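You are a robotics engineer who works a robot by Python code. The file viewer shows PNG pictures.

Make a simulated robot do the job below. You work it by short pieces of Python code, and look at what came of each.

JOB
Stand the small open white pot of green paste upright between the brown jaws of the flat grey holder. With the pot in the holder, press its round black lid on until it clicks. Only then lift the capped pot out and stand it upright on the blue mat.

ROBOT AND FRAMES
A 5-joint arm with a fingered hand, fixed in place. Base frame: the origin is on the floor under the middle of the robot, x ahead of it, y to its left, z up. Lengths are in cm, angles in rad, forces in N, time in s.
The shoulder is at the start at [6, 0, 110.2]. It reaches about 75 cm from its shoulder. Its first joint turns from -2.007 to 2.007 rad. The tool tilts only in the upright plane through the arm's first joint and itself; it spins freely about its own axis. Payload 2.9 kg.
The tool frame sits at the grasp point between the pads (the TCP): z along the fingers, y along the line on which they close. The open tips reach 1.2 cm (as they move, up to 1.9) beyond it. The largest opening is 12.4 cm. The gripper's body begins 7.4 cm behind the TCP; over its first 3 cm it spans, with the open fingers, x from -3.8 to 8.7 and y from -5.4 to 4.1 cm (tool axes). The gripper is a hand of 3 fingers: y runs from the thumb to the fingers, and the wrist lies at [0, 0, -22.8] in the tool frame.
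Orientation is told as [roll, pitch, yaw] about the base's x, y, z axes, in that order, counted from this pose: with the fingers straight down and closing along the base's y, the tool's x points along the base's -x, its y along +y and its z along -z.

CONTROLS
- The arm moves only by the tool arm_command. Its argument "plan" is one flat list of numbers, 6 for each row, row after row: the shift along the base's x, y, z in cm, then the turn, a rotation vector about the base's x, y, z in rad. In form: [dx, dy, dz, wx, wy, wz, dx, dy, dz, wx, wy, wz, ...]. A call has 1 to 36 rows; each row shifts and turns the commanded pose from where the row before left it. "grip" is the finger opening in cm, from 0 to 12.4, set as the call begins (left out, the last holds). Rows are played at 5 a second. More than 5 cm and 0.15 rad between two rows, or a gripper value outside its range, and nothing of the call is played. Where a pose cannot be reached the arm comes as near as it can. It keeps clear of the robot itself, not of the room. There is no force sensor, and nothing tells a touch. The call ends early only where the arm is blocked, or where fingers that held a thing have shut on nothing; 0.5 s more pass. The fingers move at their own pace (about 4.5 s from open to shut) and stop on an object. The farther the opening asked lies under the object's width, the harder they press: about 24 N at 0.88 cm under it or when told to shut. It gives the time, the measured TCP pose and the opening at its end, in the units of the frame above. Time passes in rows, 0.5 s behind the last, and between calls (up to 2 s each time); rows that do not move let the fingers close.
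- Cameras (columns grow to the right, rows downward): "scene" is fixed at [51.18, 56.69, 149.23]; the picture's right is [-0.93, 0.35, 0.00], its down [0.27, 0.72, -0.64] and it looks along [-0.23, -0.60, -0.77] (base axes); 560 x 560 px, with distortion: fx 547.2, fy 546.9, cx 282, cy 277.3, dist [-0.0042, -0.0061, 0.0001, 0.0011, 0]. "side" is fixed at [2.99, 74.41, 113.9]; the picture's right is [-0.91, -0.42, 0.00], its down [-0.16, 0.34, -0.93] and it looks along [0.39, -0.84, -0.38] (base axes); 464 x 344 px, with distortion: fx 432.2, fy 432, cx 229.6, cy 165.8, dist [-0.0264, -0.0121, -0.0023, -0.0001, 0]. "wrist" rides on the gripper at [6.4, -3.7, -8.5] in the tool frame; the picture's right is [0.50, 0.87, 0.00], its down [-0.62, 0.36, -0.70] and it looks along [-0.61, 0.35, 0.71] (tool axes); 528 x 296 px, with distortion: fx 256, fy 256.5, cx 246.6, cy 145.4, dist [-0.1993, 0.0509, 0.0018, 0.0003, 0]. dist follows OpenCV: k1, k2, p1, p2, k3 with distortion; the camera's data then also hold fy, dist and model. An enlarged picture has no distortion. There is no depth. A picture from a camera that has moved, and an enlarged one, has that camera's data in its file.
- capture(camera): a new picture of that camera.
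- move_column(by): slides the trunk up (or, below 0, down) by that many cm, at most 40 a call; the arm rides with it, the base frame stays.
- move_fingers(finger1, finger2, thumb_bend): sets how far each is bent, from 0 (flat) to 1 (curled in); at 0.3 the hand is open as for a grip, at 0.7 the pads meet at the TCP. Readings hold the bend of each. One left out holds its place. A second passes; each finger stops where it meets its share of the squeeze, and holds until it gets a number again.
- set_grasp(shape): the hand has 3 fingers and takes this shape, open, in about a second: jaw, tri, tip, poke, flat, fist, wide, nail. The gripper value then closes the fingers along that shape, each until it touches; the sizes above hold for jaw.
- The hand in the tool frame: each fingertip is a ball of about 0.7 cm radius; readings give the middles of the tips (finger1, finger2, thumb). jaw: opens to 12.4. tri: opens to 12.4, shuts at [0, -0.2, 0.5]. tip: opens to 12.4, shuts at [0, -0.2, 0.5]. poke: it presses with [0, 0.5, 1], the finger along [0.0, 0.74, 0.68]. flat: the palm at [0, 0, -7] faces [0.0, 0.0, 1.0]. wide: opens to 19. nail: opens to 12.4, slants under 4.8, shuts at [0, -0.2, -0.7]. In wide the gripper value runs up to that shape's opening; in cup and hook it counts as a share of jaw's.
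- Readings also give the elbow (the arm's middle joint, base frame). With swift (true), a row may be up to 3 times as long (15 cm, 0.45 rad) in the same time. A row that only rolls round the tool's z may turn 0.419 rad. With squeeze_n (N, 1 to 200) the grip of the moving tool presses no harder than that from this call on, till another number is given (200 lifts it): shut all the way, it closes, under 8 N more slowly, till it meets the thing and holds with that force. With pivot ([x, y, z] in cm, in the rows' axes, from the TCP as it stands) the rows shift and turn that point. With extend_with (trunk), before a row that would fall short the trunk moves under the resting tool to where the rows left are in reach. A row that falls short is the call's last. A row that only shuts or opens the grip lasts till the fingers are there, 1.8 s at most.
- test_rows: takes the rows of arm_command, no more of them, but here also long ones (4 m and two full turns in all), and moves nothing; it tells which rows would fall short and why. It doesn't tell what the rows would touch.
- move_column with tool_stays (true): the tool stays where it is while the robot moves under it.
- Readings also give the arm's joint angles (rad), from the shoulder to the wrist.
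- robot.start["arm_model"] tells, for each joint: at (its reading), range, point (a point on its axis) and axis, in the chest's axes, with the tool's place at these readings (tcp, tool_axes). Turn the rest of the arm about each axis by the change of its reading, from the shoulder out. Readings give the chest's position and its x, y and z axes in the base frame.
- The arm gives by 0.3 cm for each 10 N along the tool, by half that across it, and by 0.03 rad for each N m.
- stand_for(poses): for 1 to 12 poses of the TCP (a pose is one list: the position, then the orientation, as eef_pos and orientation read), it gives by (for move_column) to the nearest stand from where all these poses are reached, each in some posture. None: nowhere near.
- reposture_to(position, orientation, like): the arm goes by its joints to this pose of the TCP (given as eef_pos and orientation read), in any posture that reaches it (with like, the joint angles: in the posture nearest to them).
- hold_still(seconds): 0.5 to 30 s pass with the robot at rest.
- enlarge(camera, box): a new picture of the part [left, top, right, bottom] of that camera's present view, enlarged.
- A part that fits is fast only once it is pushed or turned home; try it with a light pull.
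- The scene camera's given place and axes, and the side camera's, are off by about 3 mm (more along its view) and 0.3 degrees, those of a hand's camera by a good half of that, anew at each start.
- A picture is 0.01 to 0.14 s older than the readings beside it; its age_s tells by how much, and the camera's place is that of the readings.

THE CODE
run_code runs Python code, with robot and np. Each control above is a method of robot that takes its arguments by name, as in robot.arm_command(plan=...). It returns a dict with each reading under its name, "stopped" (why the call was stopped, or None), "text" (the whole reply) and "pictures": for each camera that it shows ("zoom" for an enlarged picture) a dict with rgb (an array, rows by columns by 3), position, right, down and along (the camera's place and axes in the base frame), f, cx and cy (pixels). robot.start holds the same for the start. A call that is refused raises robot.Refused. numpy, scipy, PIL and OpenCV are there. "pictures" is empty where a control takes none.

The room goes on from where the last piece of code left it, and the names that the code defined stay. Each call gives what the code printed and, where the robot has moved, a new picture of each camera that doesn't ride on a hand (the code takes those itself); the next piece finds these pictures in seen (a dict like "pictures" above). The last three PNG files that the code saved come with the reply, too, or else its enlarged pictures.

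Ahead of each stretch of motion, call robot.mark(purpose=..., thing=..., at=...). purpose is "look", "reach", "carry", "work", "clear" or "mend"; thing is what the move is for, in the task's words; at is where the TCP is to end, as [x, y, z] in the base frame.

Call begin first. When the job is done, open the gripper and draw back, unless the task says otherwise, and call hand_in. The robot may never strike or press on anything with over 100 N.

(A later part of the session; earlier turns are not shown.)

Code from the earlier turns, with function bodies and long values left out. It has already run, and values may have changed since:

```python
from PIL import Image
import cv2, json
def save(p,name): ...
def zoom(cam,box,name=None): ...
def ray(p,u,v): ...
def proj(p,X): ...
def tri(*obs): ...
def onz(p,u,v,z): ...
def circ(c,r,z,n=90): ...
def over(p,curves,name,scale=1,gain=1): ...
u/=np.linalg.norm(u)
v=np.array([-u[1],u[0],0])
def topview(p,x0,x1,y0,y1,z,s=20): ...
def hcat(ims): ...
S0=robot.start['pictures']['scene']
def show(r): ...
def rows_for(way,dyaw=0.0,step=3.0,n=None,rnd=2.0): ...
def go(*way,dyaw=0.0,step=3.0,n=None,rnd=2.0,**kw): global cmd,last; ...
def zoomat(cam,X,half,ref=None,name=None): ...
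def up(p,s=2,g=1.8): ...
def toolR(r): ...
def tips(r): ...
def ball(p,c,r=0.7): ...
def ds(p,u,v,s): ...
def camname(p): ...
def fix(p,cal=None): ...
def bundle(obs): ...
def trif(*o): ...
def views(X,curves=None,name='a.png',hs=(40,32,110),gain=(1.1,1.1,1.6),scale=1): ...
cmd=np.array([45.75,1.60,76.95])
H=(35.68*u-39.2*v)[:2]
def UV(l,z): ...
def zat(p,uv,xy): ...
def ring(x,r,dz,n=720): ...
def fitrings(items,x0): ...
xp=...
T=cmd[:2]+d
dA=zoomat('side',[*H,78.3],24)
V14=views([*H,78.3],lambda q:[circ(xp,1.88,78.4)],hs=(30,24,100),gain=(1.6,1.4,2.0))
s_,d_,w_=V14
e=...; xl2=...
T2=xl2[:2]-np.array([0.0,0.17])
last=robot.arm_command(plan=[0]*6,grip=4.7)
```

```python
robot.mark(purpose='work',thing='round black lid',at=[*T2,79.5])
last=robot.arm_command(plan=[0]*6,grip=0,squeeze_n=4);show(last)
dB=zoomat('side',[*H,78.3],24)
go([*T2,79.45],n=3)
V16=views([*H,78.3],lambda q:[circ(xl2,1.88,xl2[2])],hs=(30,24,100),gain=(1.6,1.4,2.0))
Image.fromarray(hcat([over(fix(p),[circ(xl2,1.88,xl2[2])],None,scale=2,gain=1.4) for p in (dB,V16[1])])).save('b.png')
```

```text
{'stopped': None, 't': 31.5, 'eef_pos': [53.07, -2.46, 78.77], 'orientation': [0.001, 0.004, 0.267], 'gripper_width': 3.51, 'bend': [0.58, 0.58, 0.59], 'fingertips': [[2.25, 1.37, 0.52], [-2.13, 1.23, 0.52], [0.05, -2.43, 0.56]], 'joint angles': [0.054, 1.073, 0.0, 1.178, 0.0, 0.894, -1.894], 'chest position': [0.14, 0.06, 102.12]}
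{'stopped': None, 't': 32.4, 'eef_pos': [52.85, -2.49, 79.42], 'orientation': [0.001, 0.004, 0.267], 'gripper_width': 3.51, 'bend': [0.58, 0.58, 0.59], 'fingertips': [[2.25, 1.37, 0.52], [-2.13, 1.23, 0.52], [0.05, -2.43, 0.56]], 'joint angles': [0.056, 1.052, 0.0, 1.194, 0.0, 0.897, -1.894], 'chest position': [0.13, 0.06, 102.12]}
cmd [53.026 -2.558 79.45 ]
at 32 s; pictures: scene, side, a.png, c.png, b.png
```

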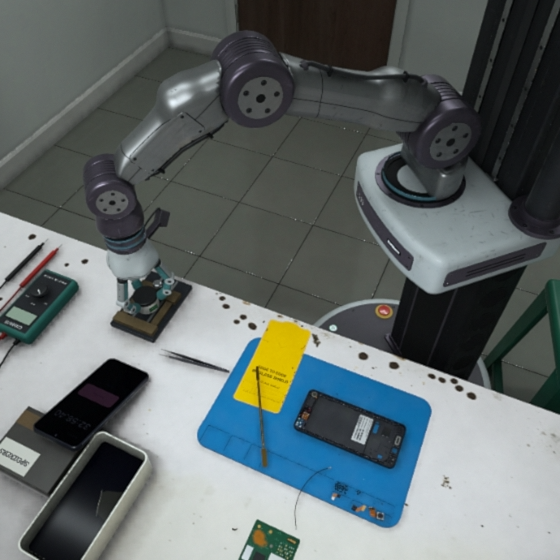

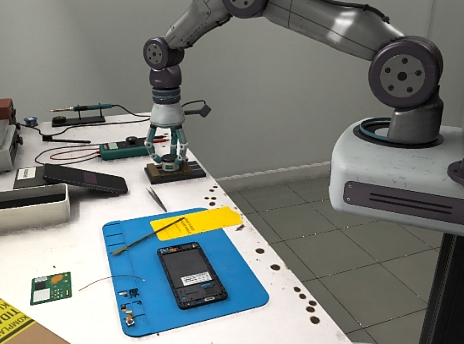

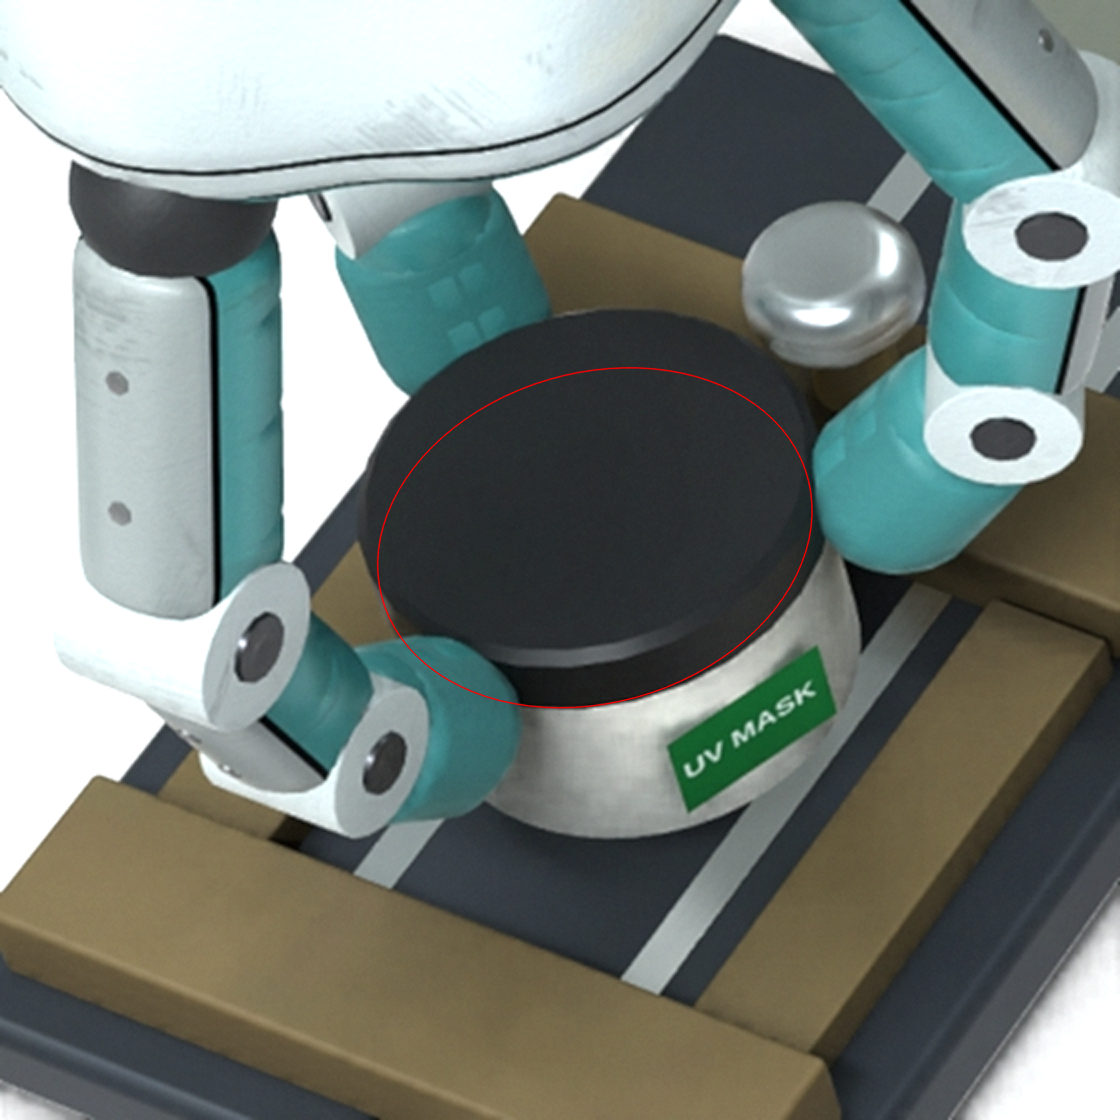

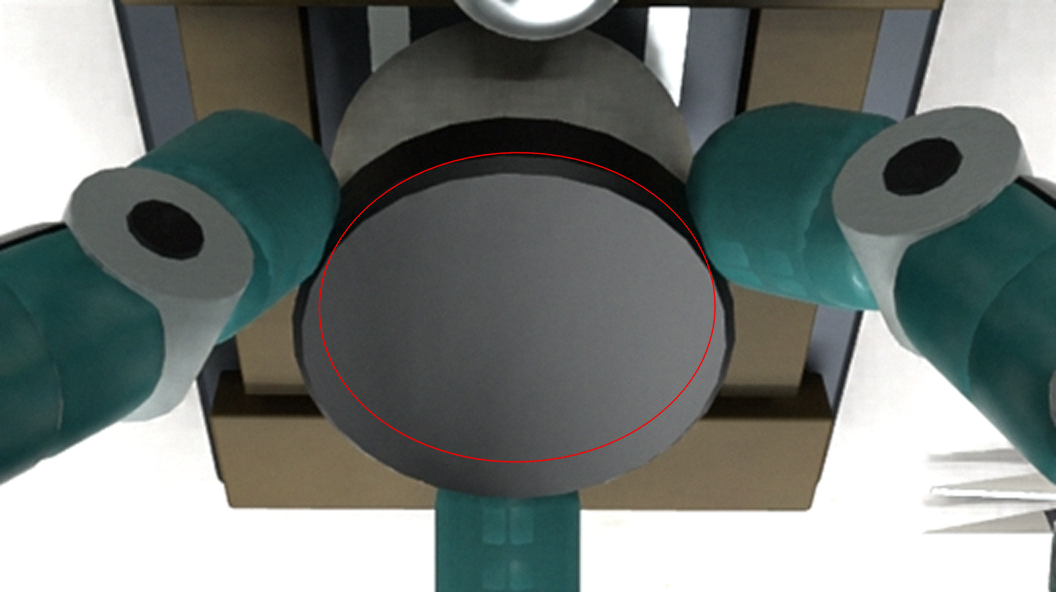

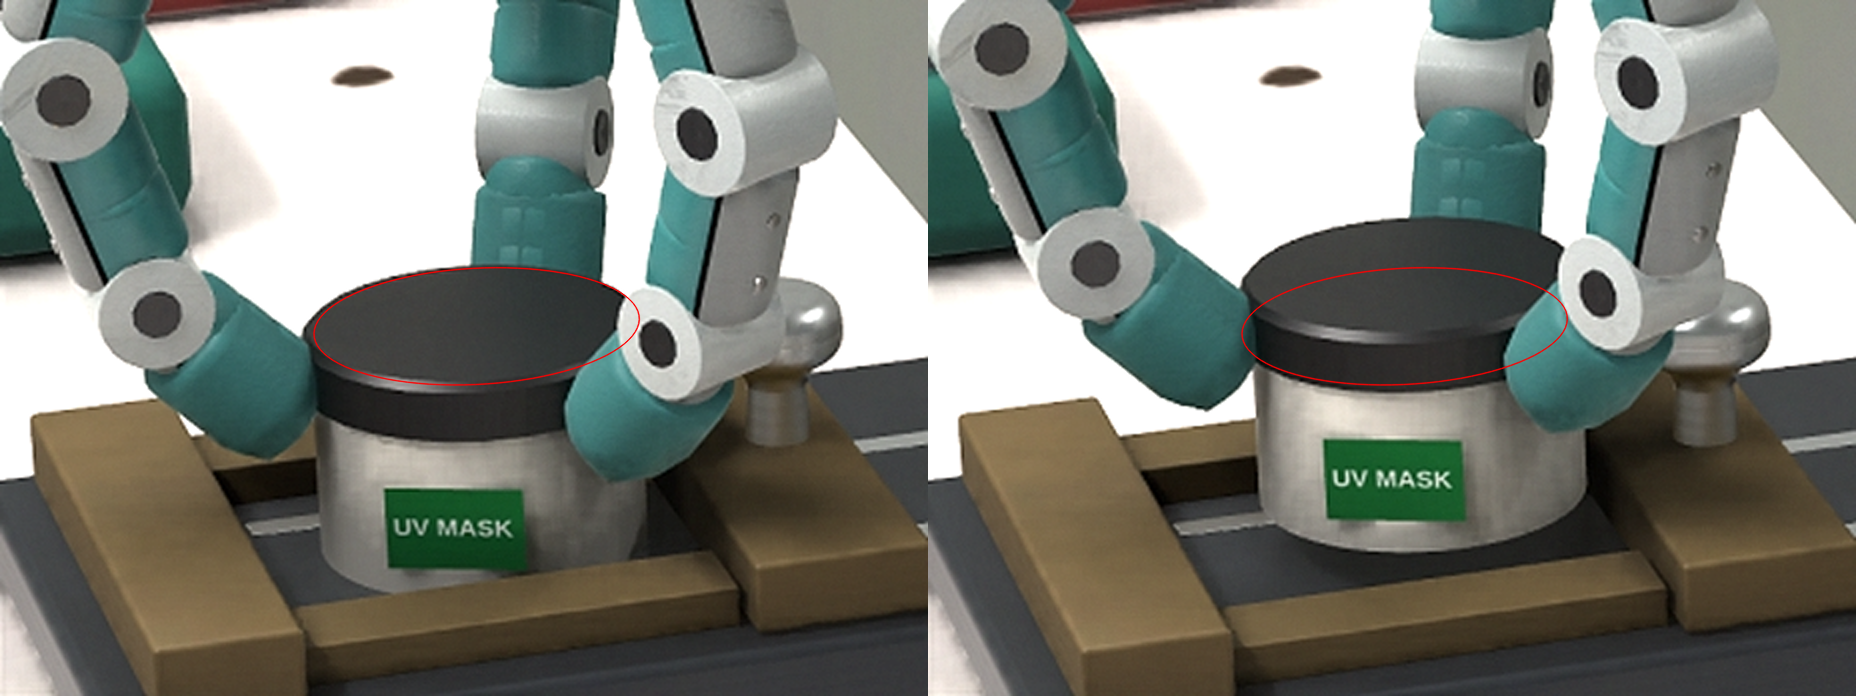

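```python
M=np.array([44.4,22.0])
sM2=zoomat('scene',[*M,75.1],55);dM2=zoomat('side',[*M,75.1],55)
for p,n in ((sM2,'a.png'),(dM2,'b.png')):
    over(fix(p),[circ(M,1.9,75.1)],n,scale=2)
R=rows_for([cmd,[*T2,84],[*M,84],[*M,78.2]],step=2.8,rnd=3)
print(len(R),robot.test_rows(plan=[float(x) for x in R.ravel()])['text'])
```

```text
19 every row is in reach
fingertips at the last pose, as now bent (base frame): [[41.8, 22.8, 77.7], [46.0, 23.8, 77.7], [44.9, 19.8, 77.7]]
at 32 s; pictures: scene, side, a.png, b.png
```

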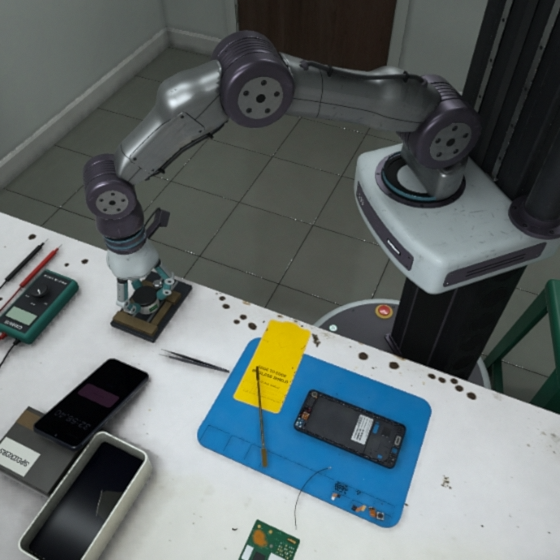

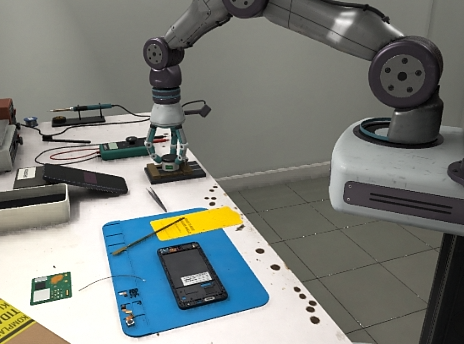

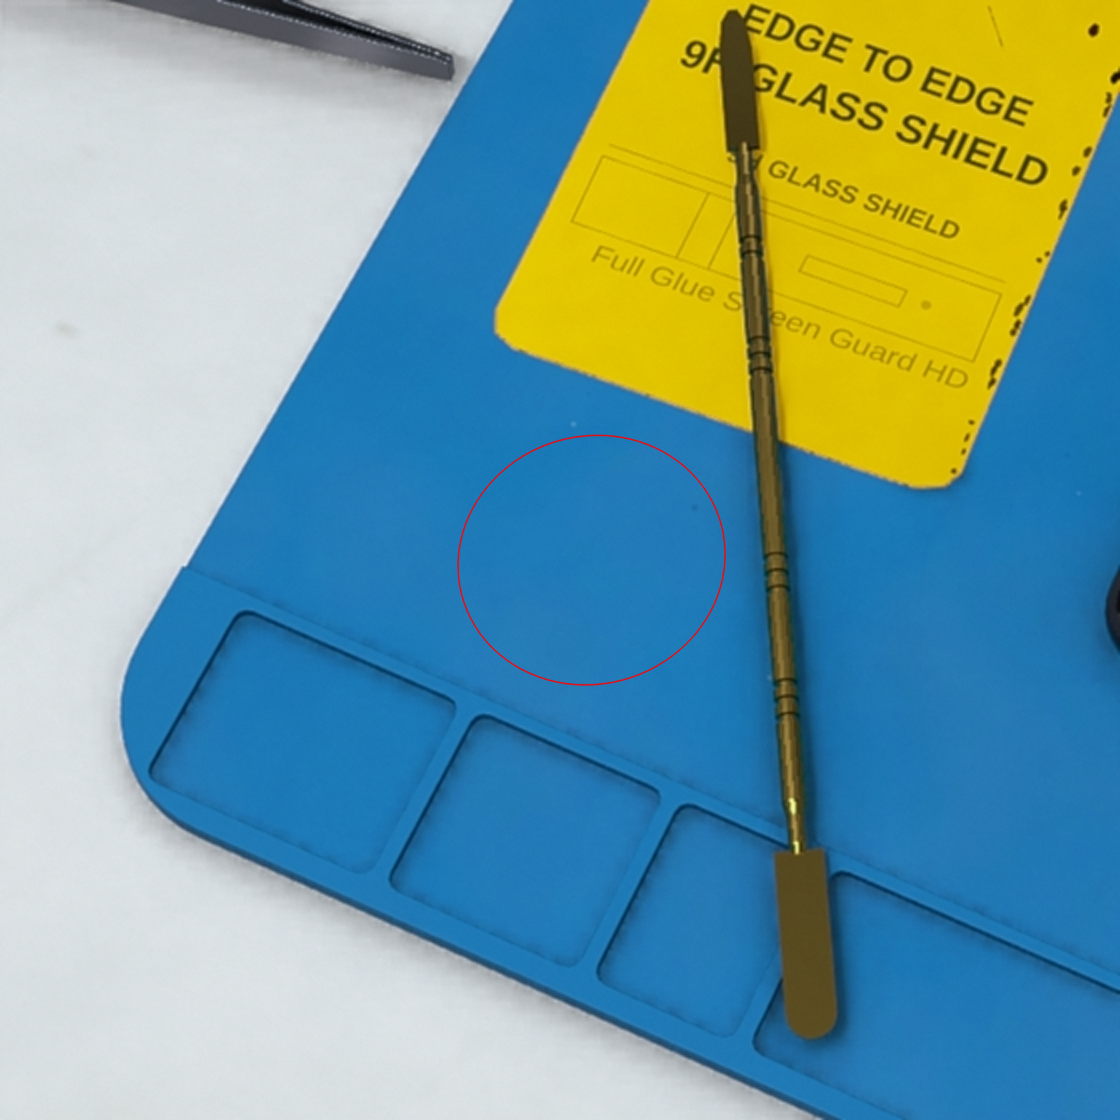

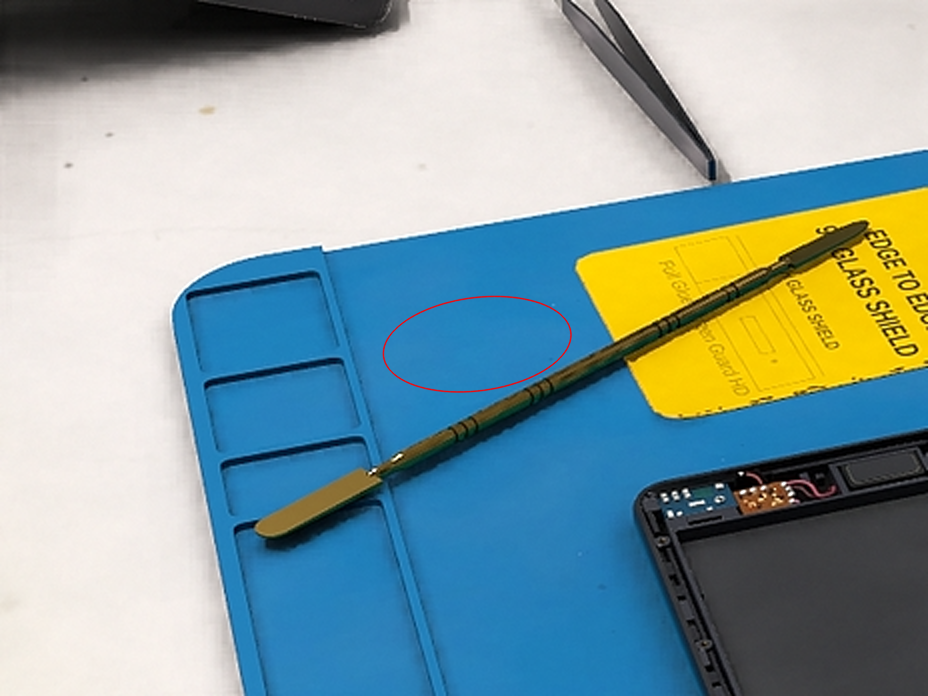

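```python
print(trif(ds(sM2,573,424,2),ds(dM2,553,305,2)),trif(ds(sM2,695,508,2),ds(dM2,551,359,2)),trif(ds(sM2,66,329,2),ds(dM2,207,110,2)))
M=np.array([44.58,21.8]);MT=M+[0.06,-0.15]
robot.mark(purpose='carry',thing='capped pot',at=[*M,78.1])
go([*T2,83.5],[*MT,83.0],[*MT,78.9],step=2.8,rnd=2.2,squeeze_n=6)
V17=views([*M,77],lambda q:[circ(M,1.9,75.0),circ(M,1.88,78.49)],hs=(48,42,110),gain=(1.2,1.1,1.6))
```

```text
(array([43.992, 19.879, 74.966]), [0.012637331782913937, 0.012637331782905319]) (array([42.758, 21.748, 74.98 ]), [0.003199511131148634, 0.0031995111311478503]) (array([51.331, 19.415, 78.81 ]), [1.5616362645376072, 1.5616362645375987])
{'stopped': None, 't': 36.5, 'eef_pos': [44.63, 21.59, 78.94], 'orientation': [-0.002, 0.006, 0.267], 'gripper_width': 3.66, 'bend': [0.59, 0.59, 0.58], 'fingertips': [[2.04, 1.14, 0.5], [-2.13, 1.23, 0.52], [0.04, -2.32, 0.42]], 'joint angles': [-0.51, 0.977, 0.0, 1.403, 0.0, 0.764, -1.328], 'chest position': [0.04, 0.26, 102.22]}
cmd [44.64 21.65 78.9 ]
at 36 s; pictures: scene, side, a.png, b.png, c.png
```

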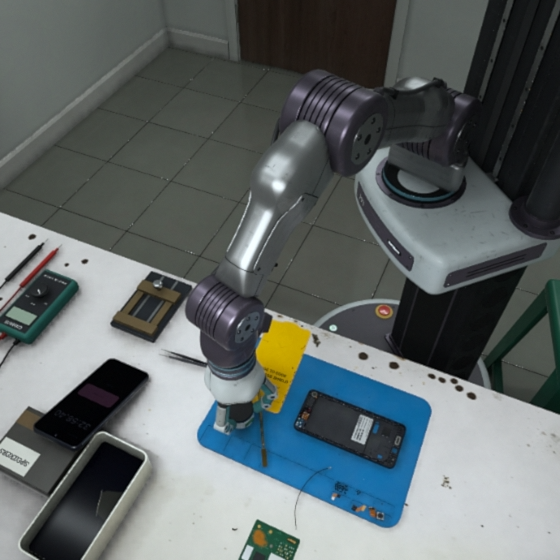

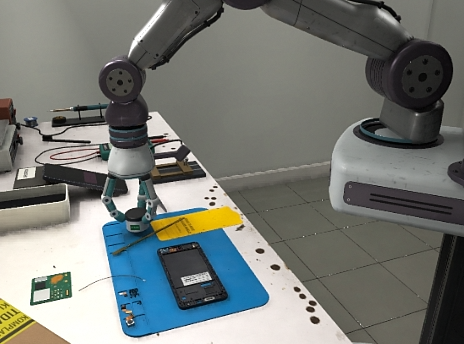

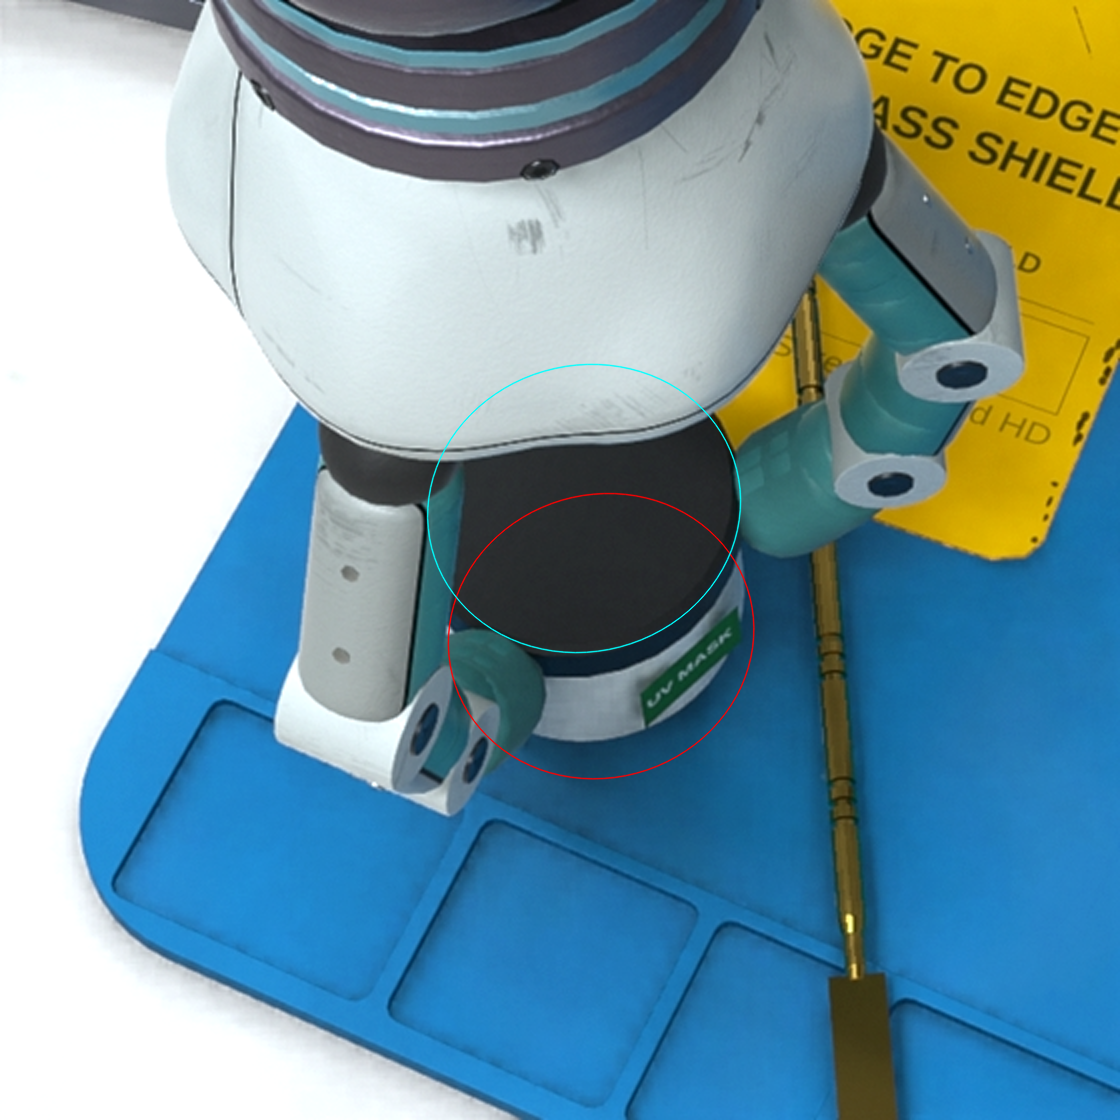

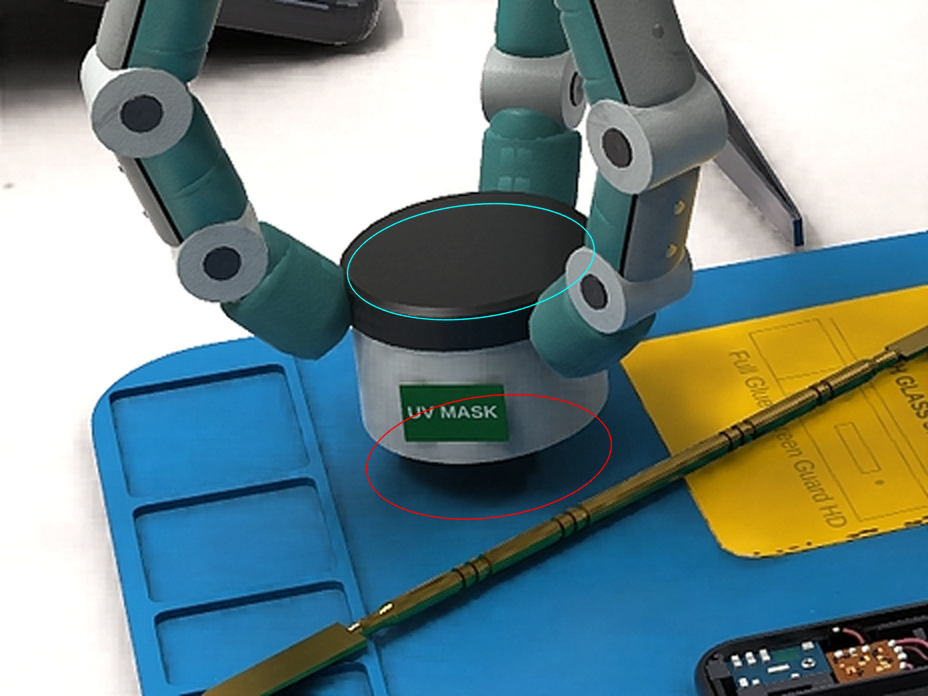

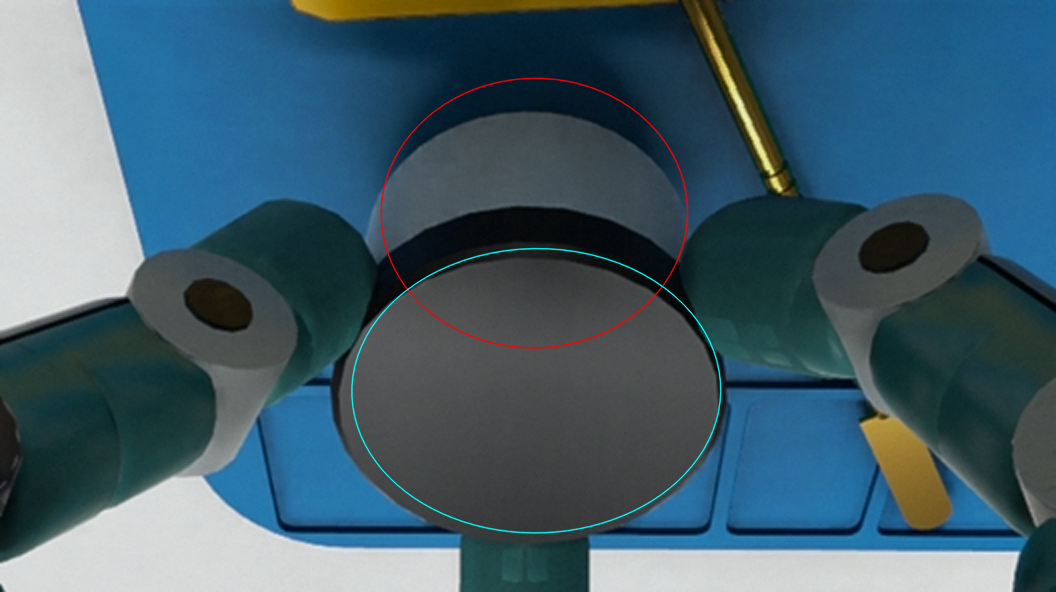

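```python
go([*MT,77.92],n=4)
dC=zoomat('side',[*M,77],42)
robot.mark(purpose='clear',thing='capped pot',at=[MT[0]-3,MT[1]-5,92])
last=robot.arm_command(plan=[0]*6,grip=5.2);show(last)
go([*MT,84],[MT[0]-3,MT[1]-5,92],step=3.0,rnd=3,grip=8.0)
sE=zoomat('scene',[*M,76.3],45);dE=zoomat('side',[*M,76.3],30)
Image.fromarray(hcat([over(fix(p),[],None,scale=1.5,gain=1.2) for p in (sE,dE)])).save('a.png')
SE=robot.capture(camera='scene')['pictures']['scene']
Image.fromarray(hcat([cv2.resize(p['rgb'][200:],None,fx=1.5,fy=1.5) for p in (S0,SE)])).save('b.png')
```

```text
{'stopped': None, 't': 37.8, 'eef_pos': [44.7, 21.78, 77.94], 'orientation': [-0.002, 0.004, 0.267], 'gripper_width': 3.67, 'bend': [0.59, 0.59, 0.58], 'fingertips': [[2.04, 1.14, 0.5], [-2.13, 1.23, 0.52], [0.04, -2.32, 0.42]], 'joint angles': [-0.51, 1.002, 0.0, 1.398, 0.0, 0.745, -1.328], 'chest position': [0.04, 0.26, 102.22]}
cmd [44.64 21.65 77.92]
{'stopped': None, 't': 38.8, 'eef_pos': [44.7, 21.78, 77.97], 'orientation': [-0.002, 0.004, 0.267], 'gripper_width': 5.19, 'bend': [0.53, 0.53, 0.53], 'fingertips': [[2.83, 1.59, 0.52], [-2.72, 1.64, 0.5], [0.06, -3.28, 0.47]], 'joint angles': [-0.51, 1.0, 0.0, 1.4, 0.0, 0.745, -1.328], 'chest position': [0.04, 0.26, 102.22]}
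{'stopped': None, 't': 40.7, 'eef_pos': [41.42, 16.6, 92.03], 'orientation': [-0.003, 0.002, 0.267], 'gripper_width': 7.82, 'bend': [0.44, 0.45, 0.45], 'fingertips': [[3.96, 2.35, 0.52], [-3.98, 2.32, 0.46], [0.05, -4.64, 0.58]], 'joint angles': [-0.435, 0.569, 0.0, 1.609, 0.0, 0.963, -1.403], 'chest position': [0.0, 0.22, 102.22]}
cmd [41.64 16.65 92.  ]
at 41 s; pictures: scene, side, a.png, b.png
```

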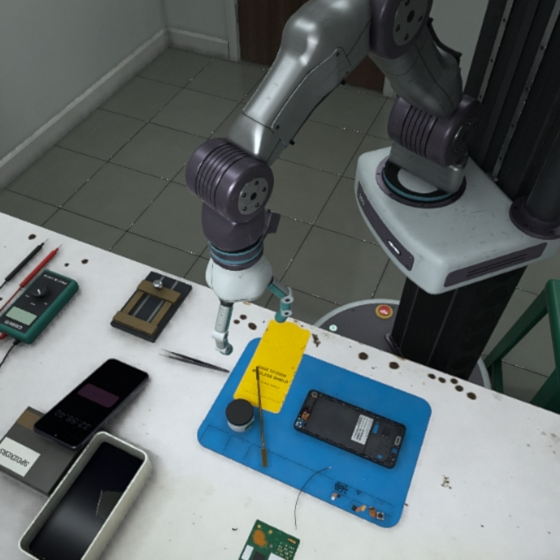

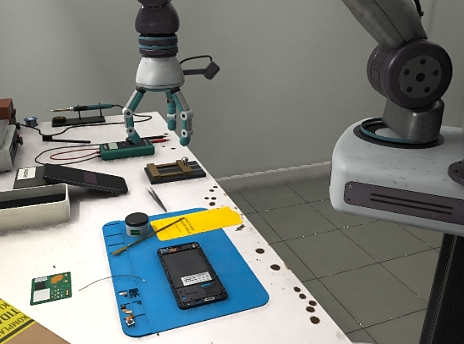

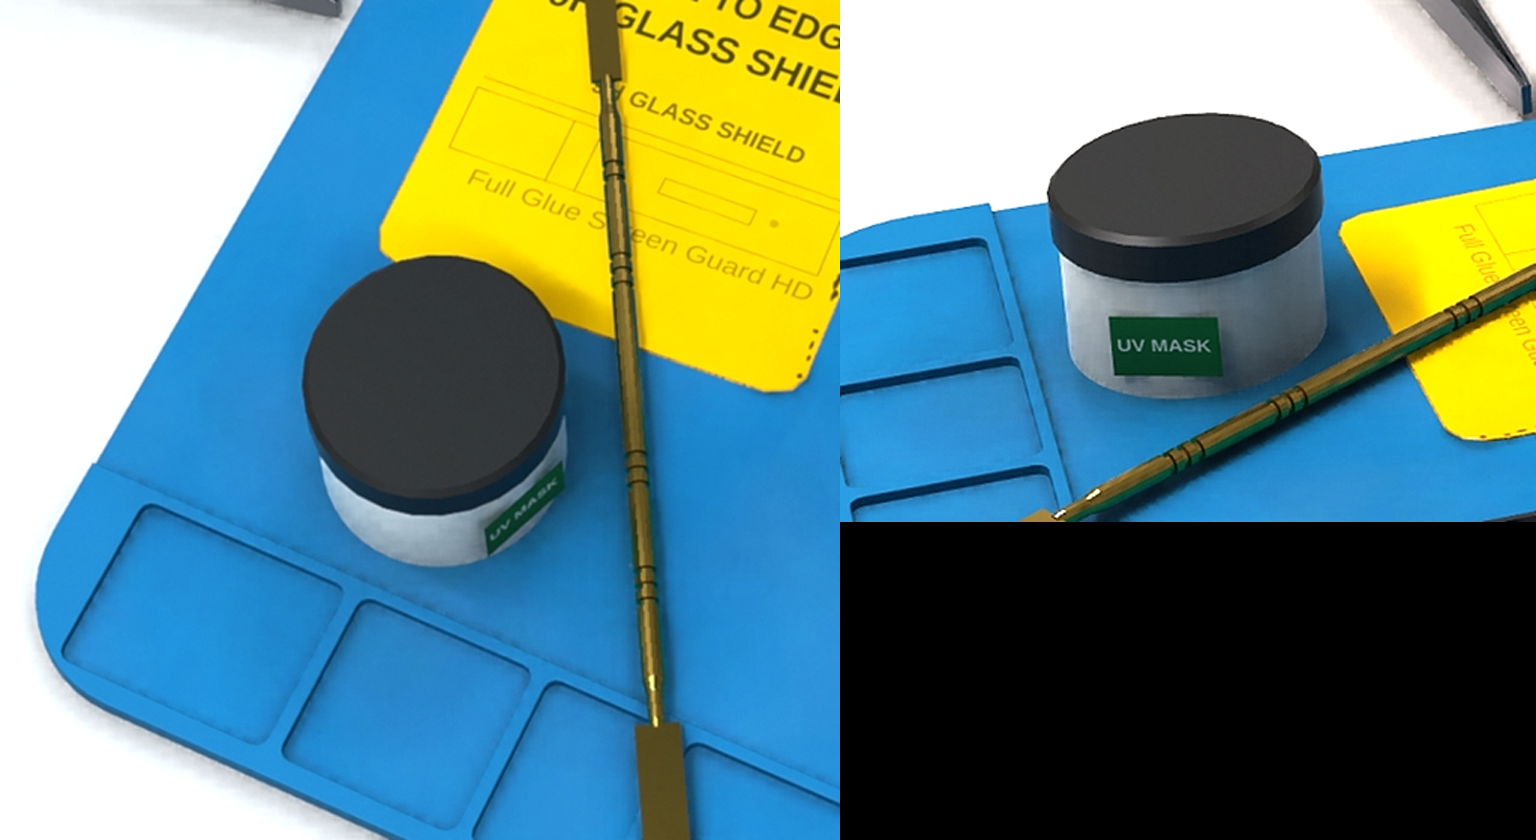

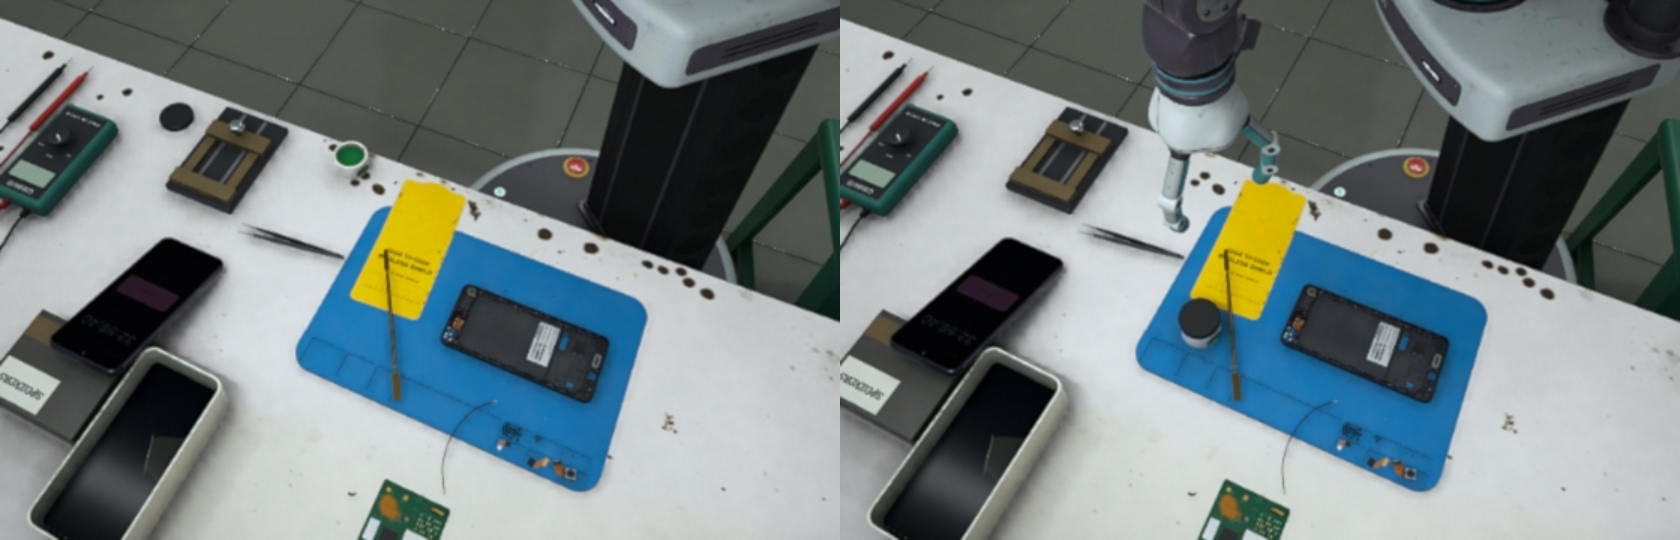

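Request:
hand_in()

```text
Handed in.
```

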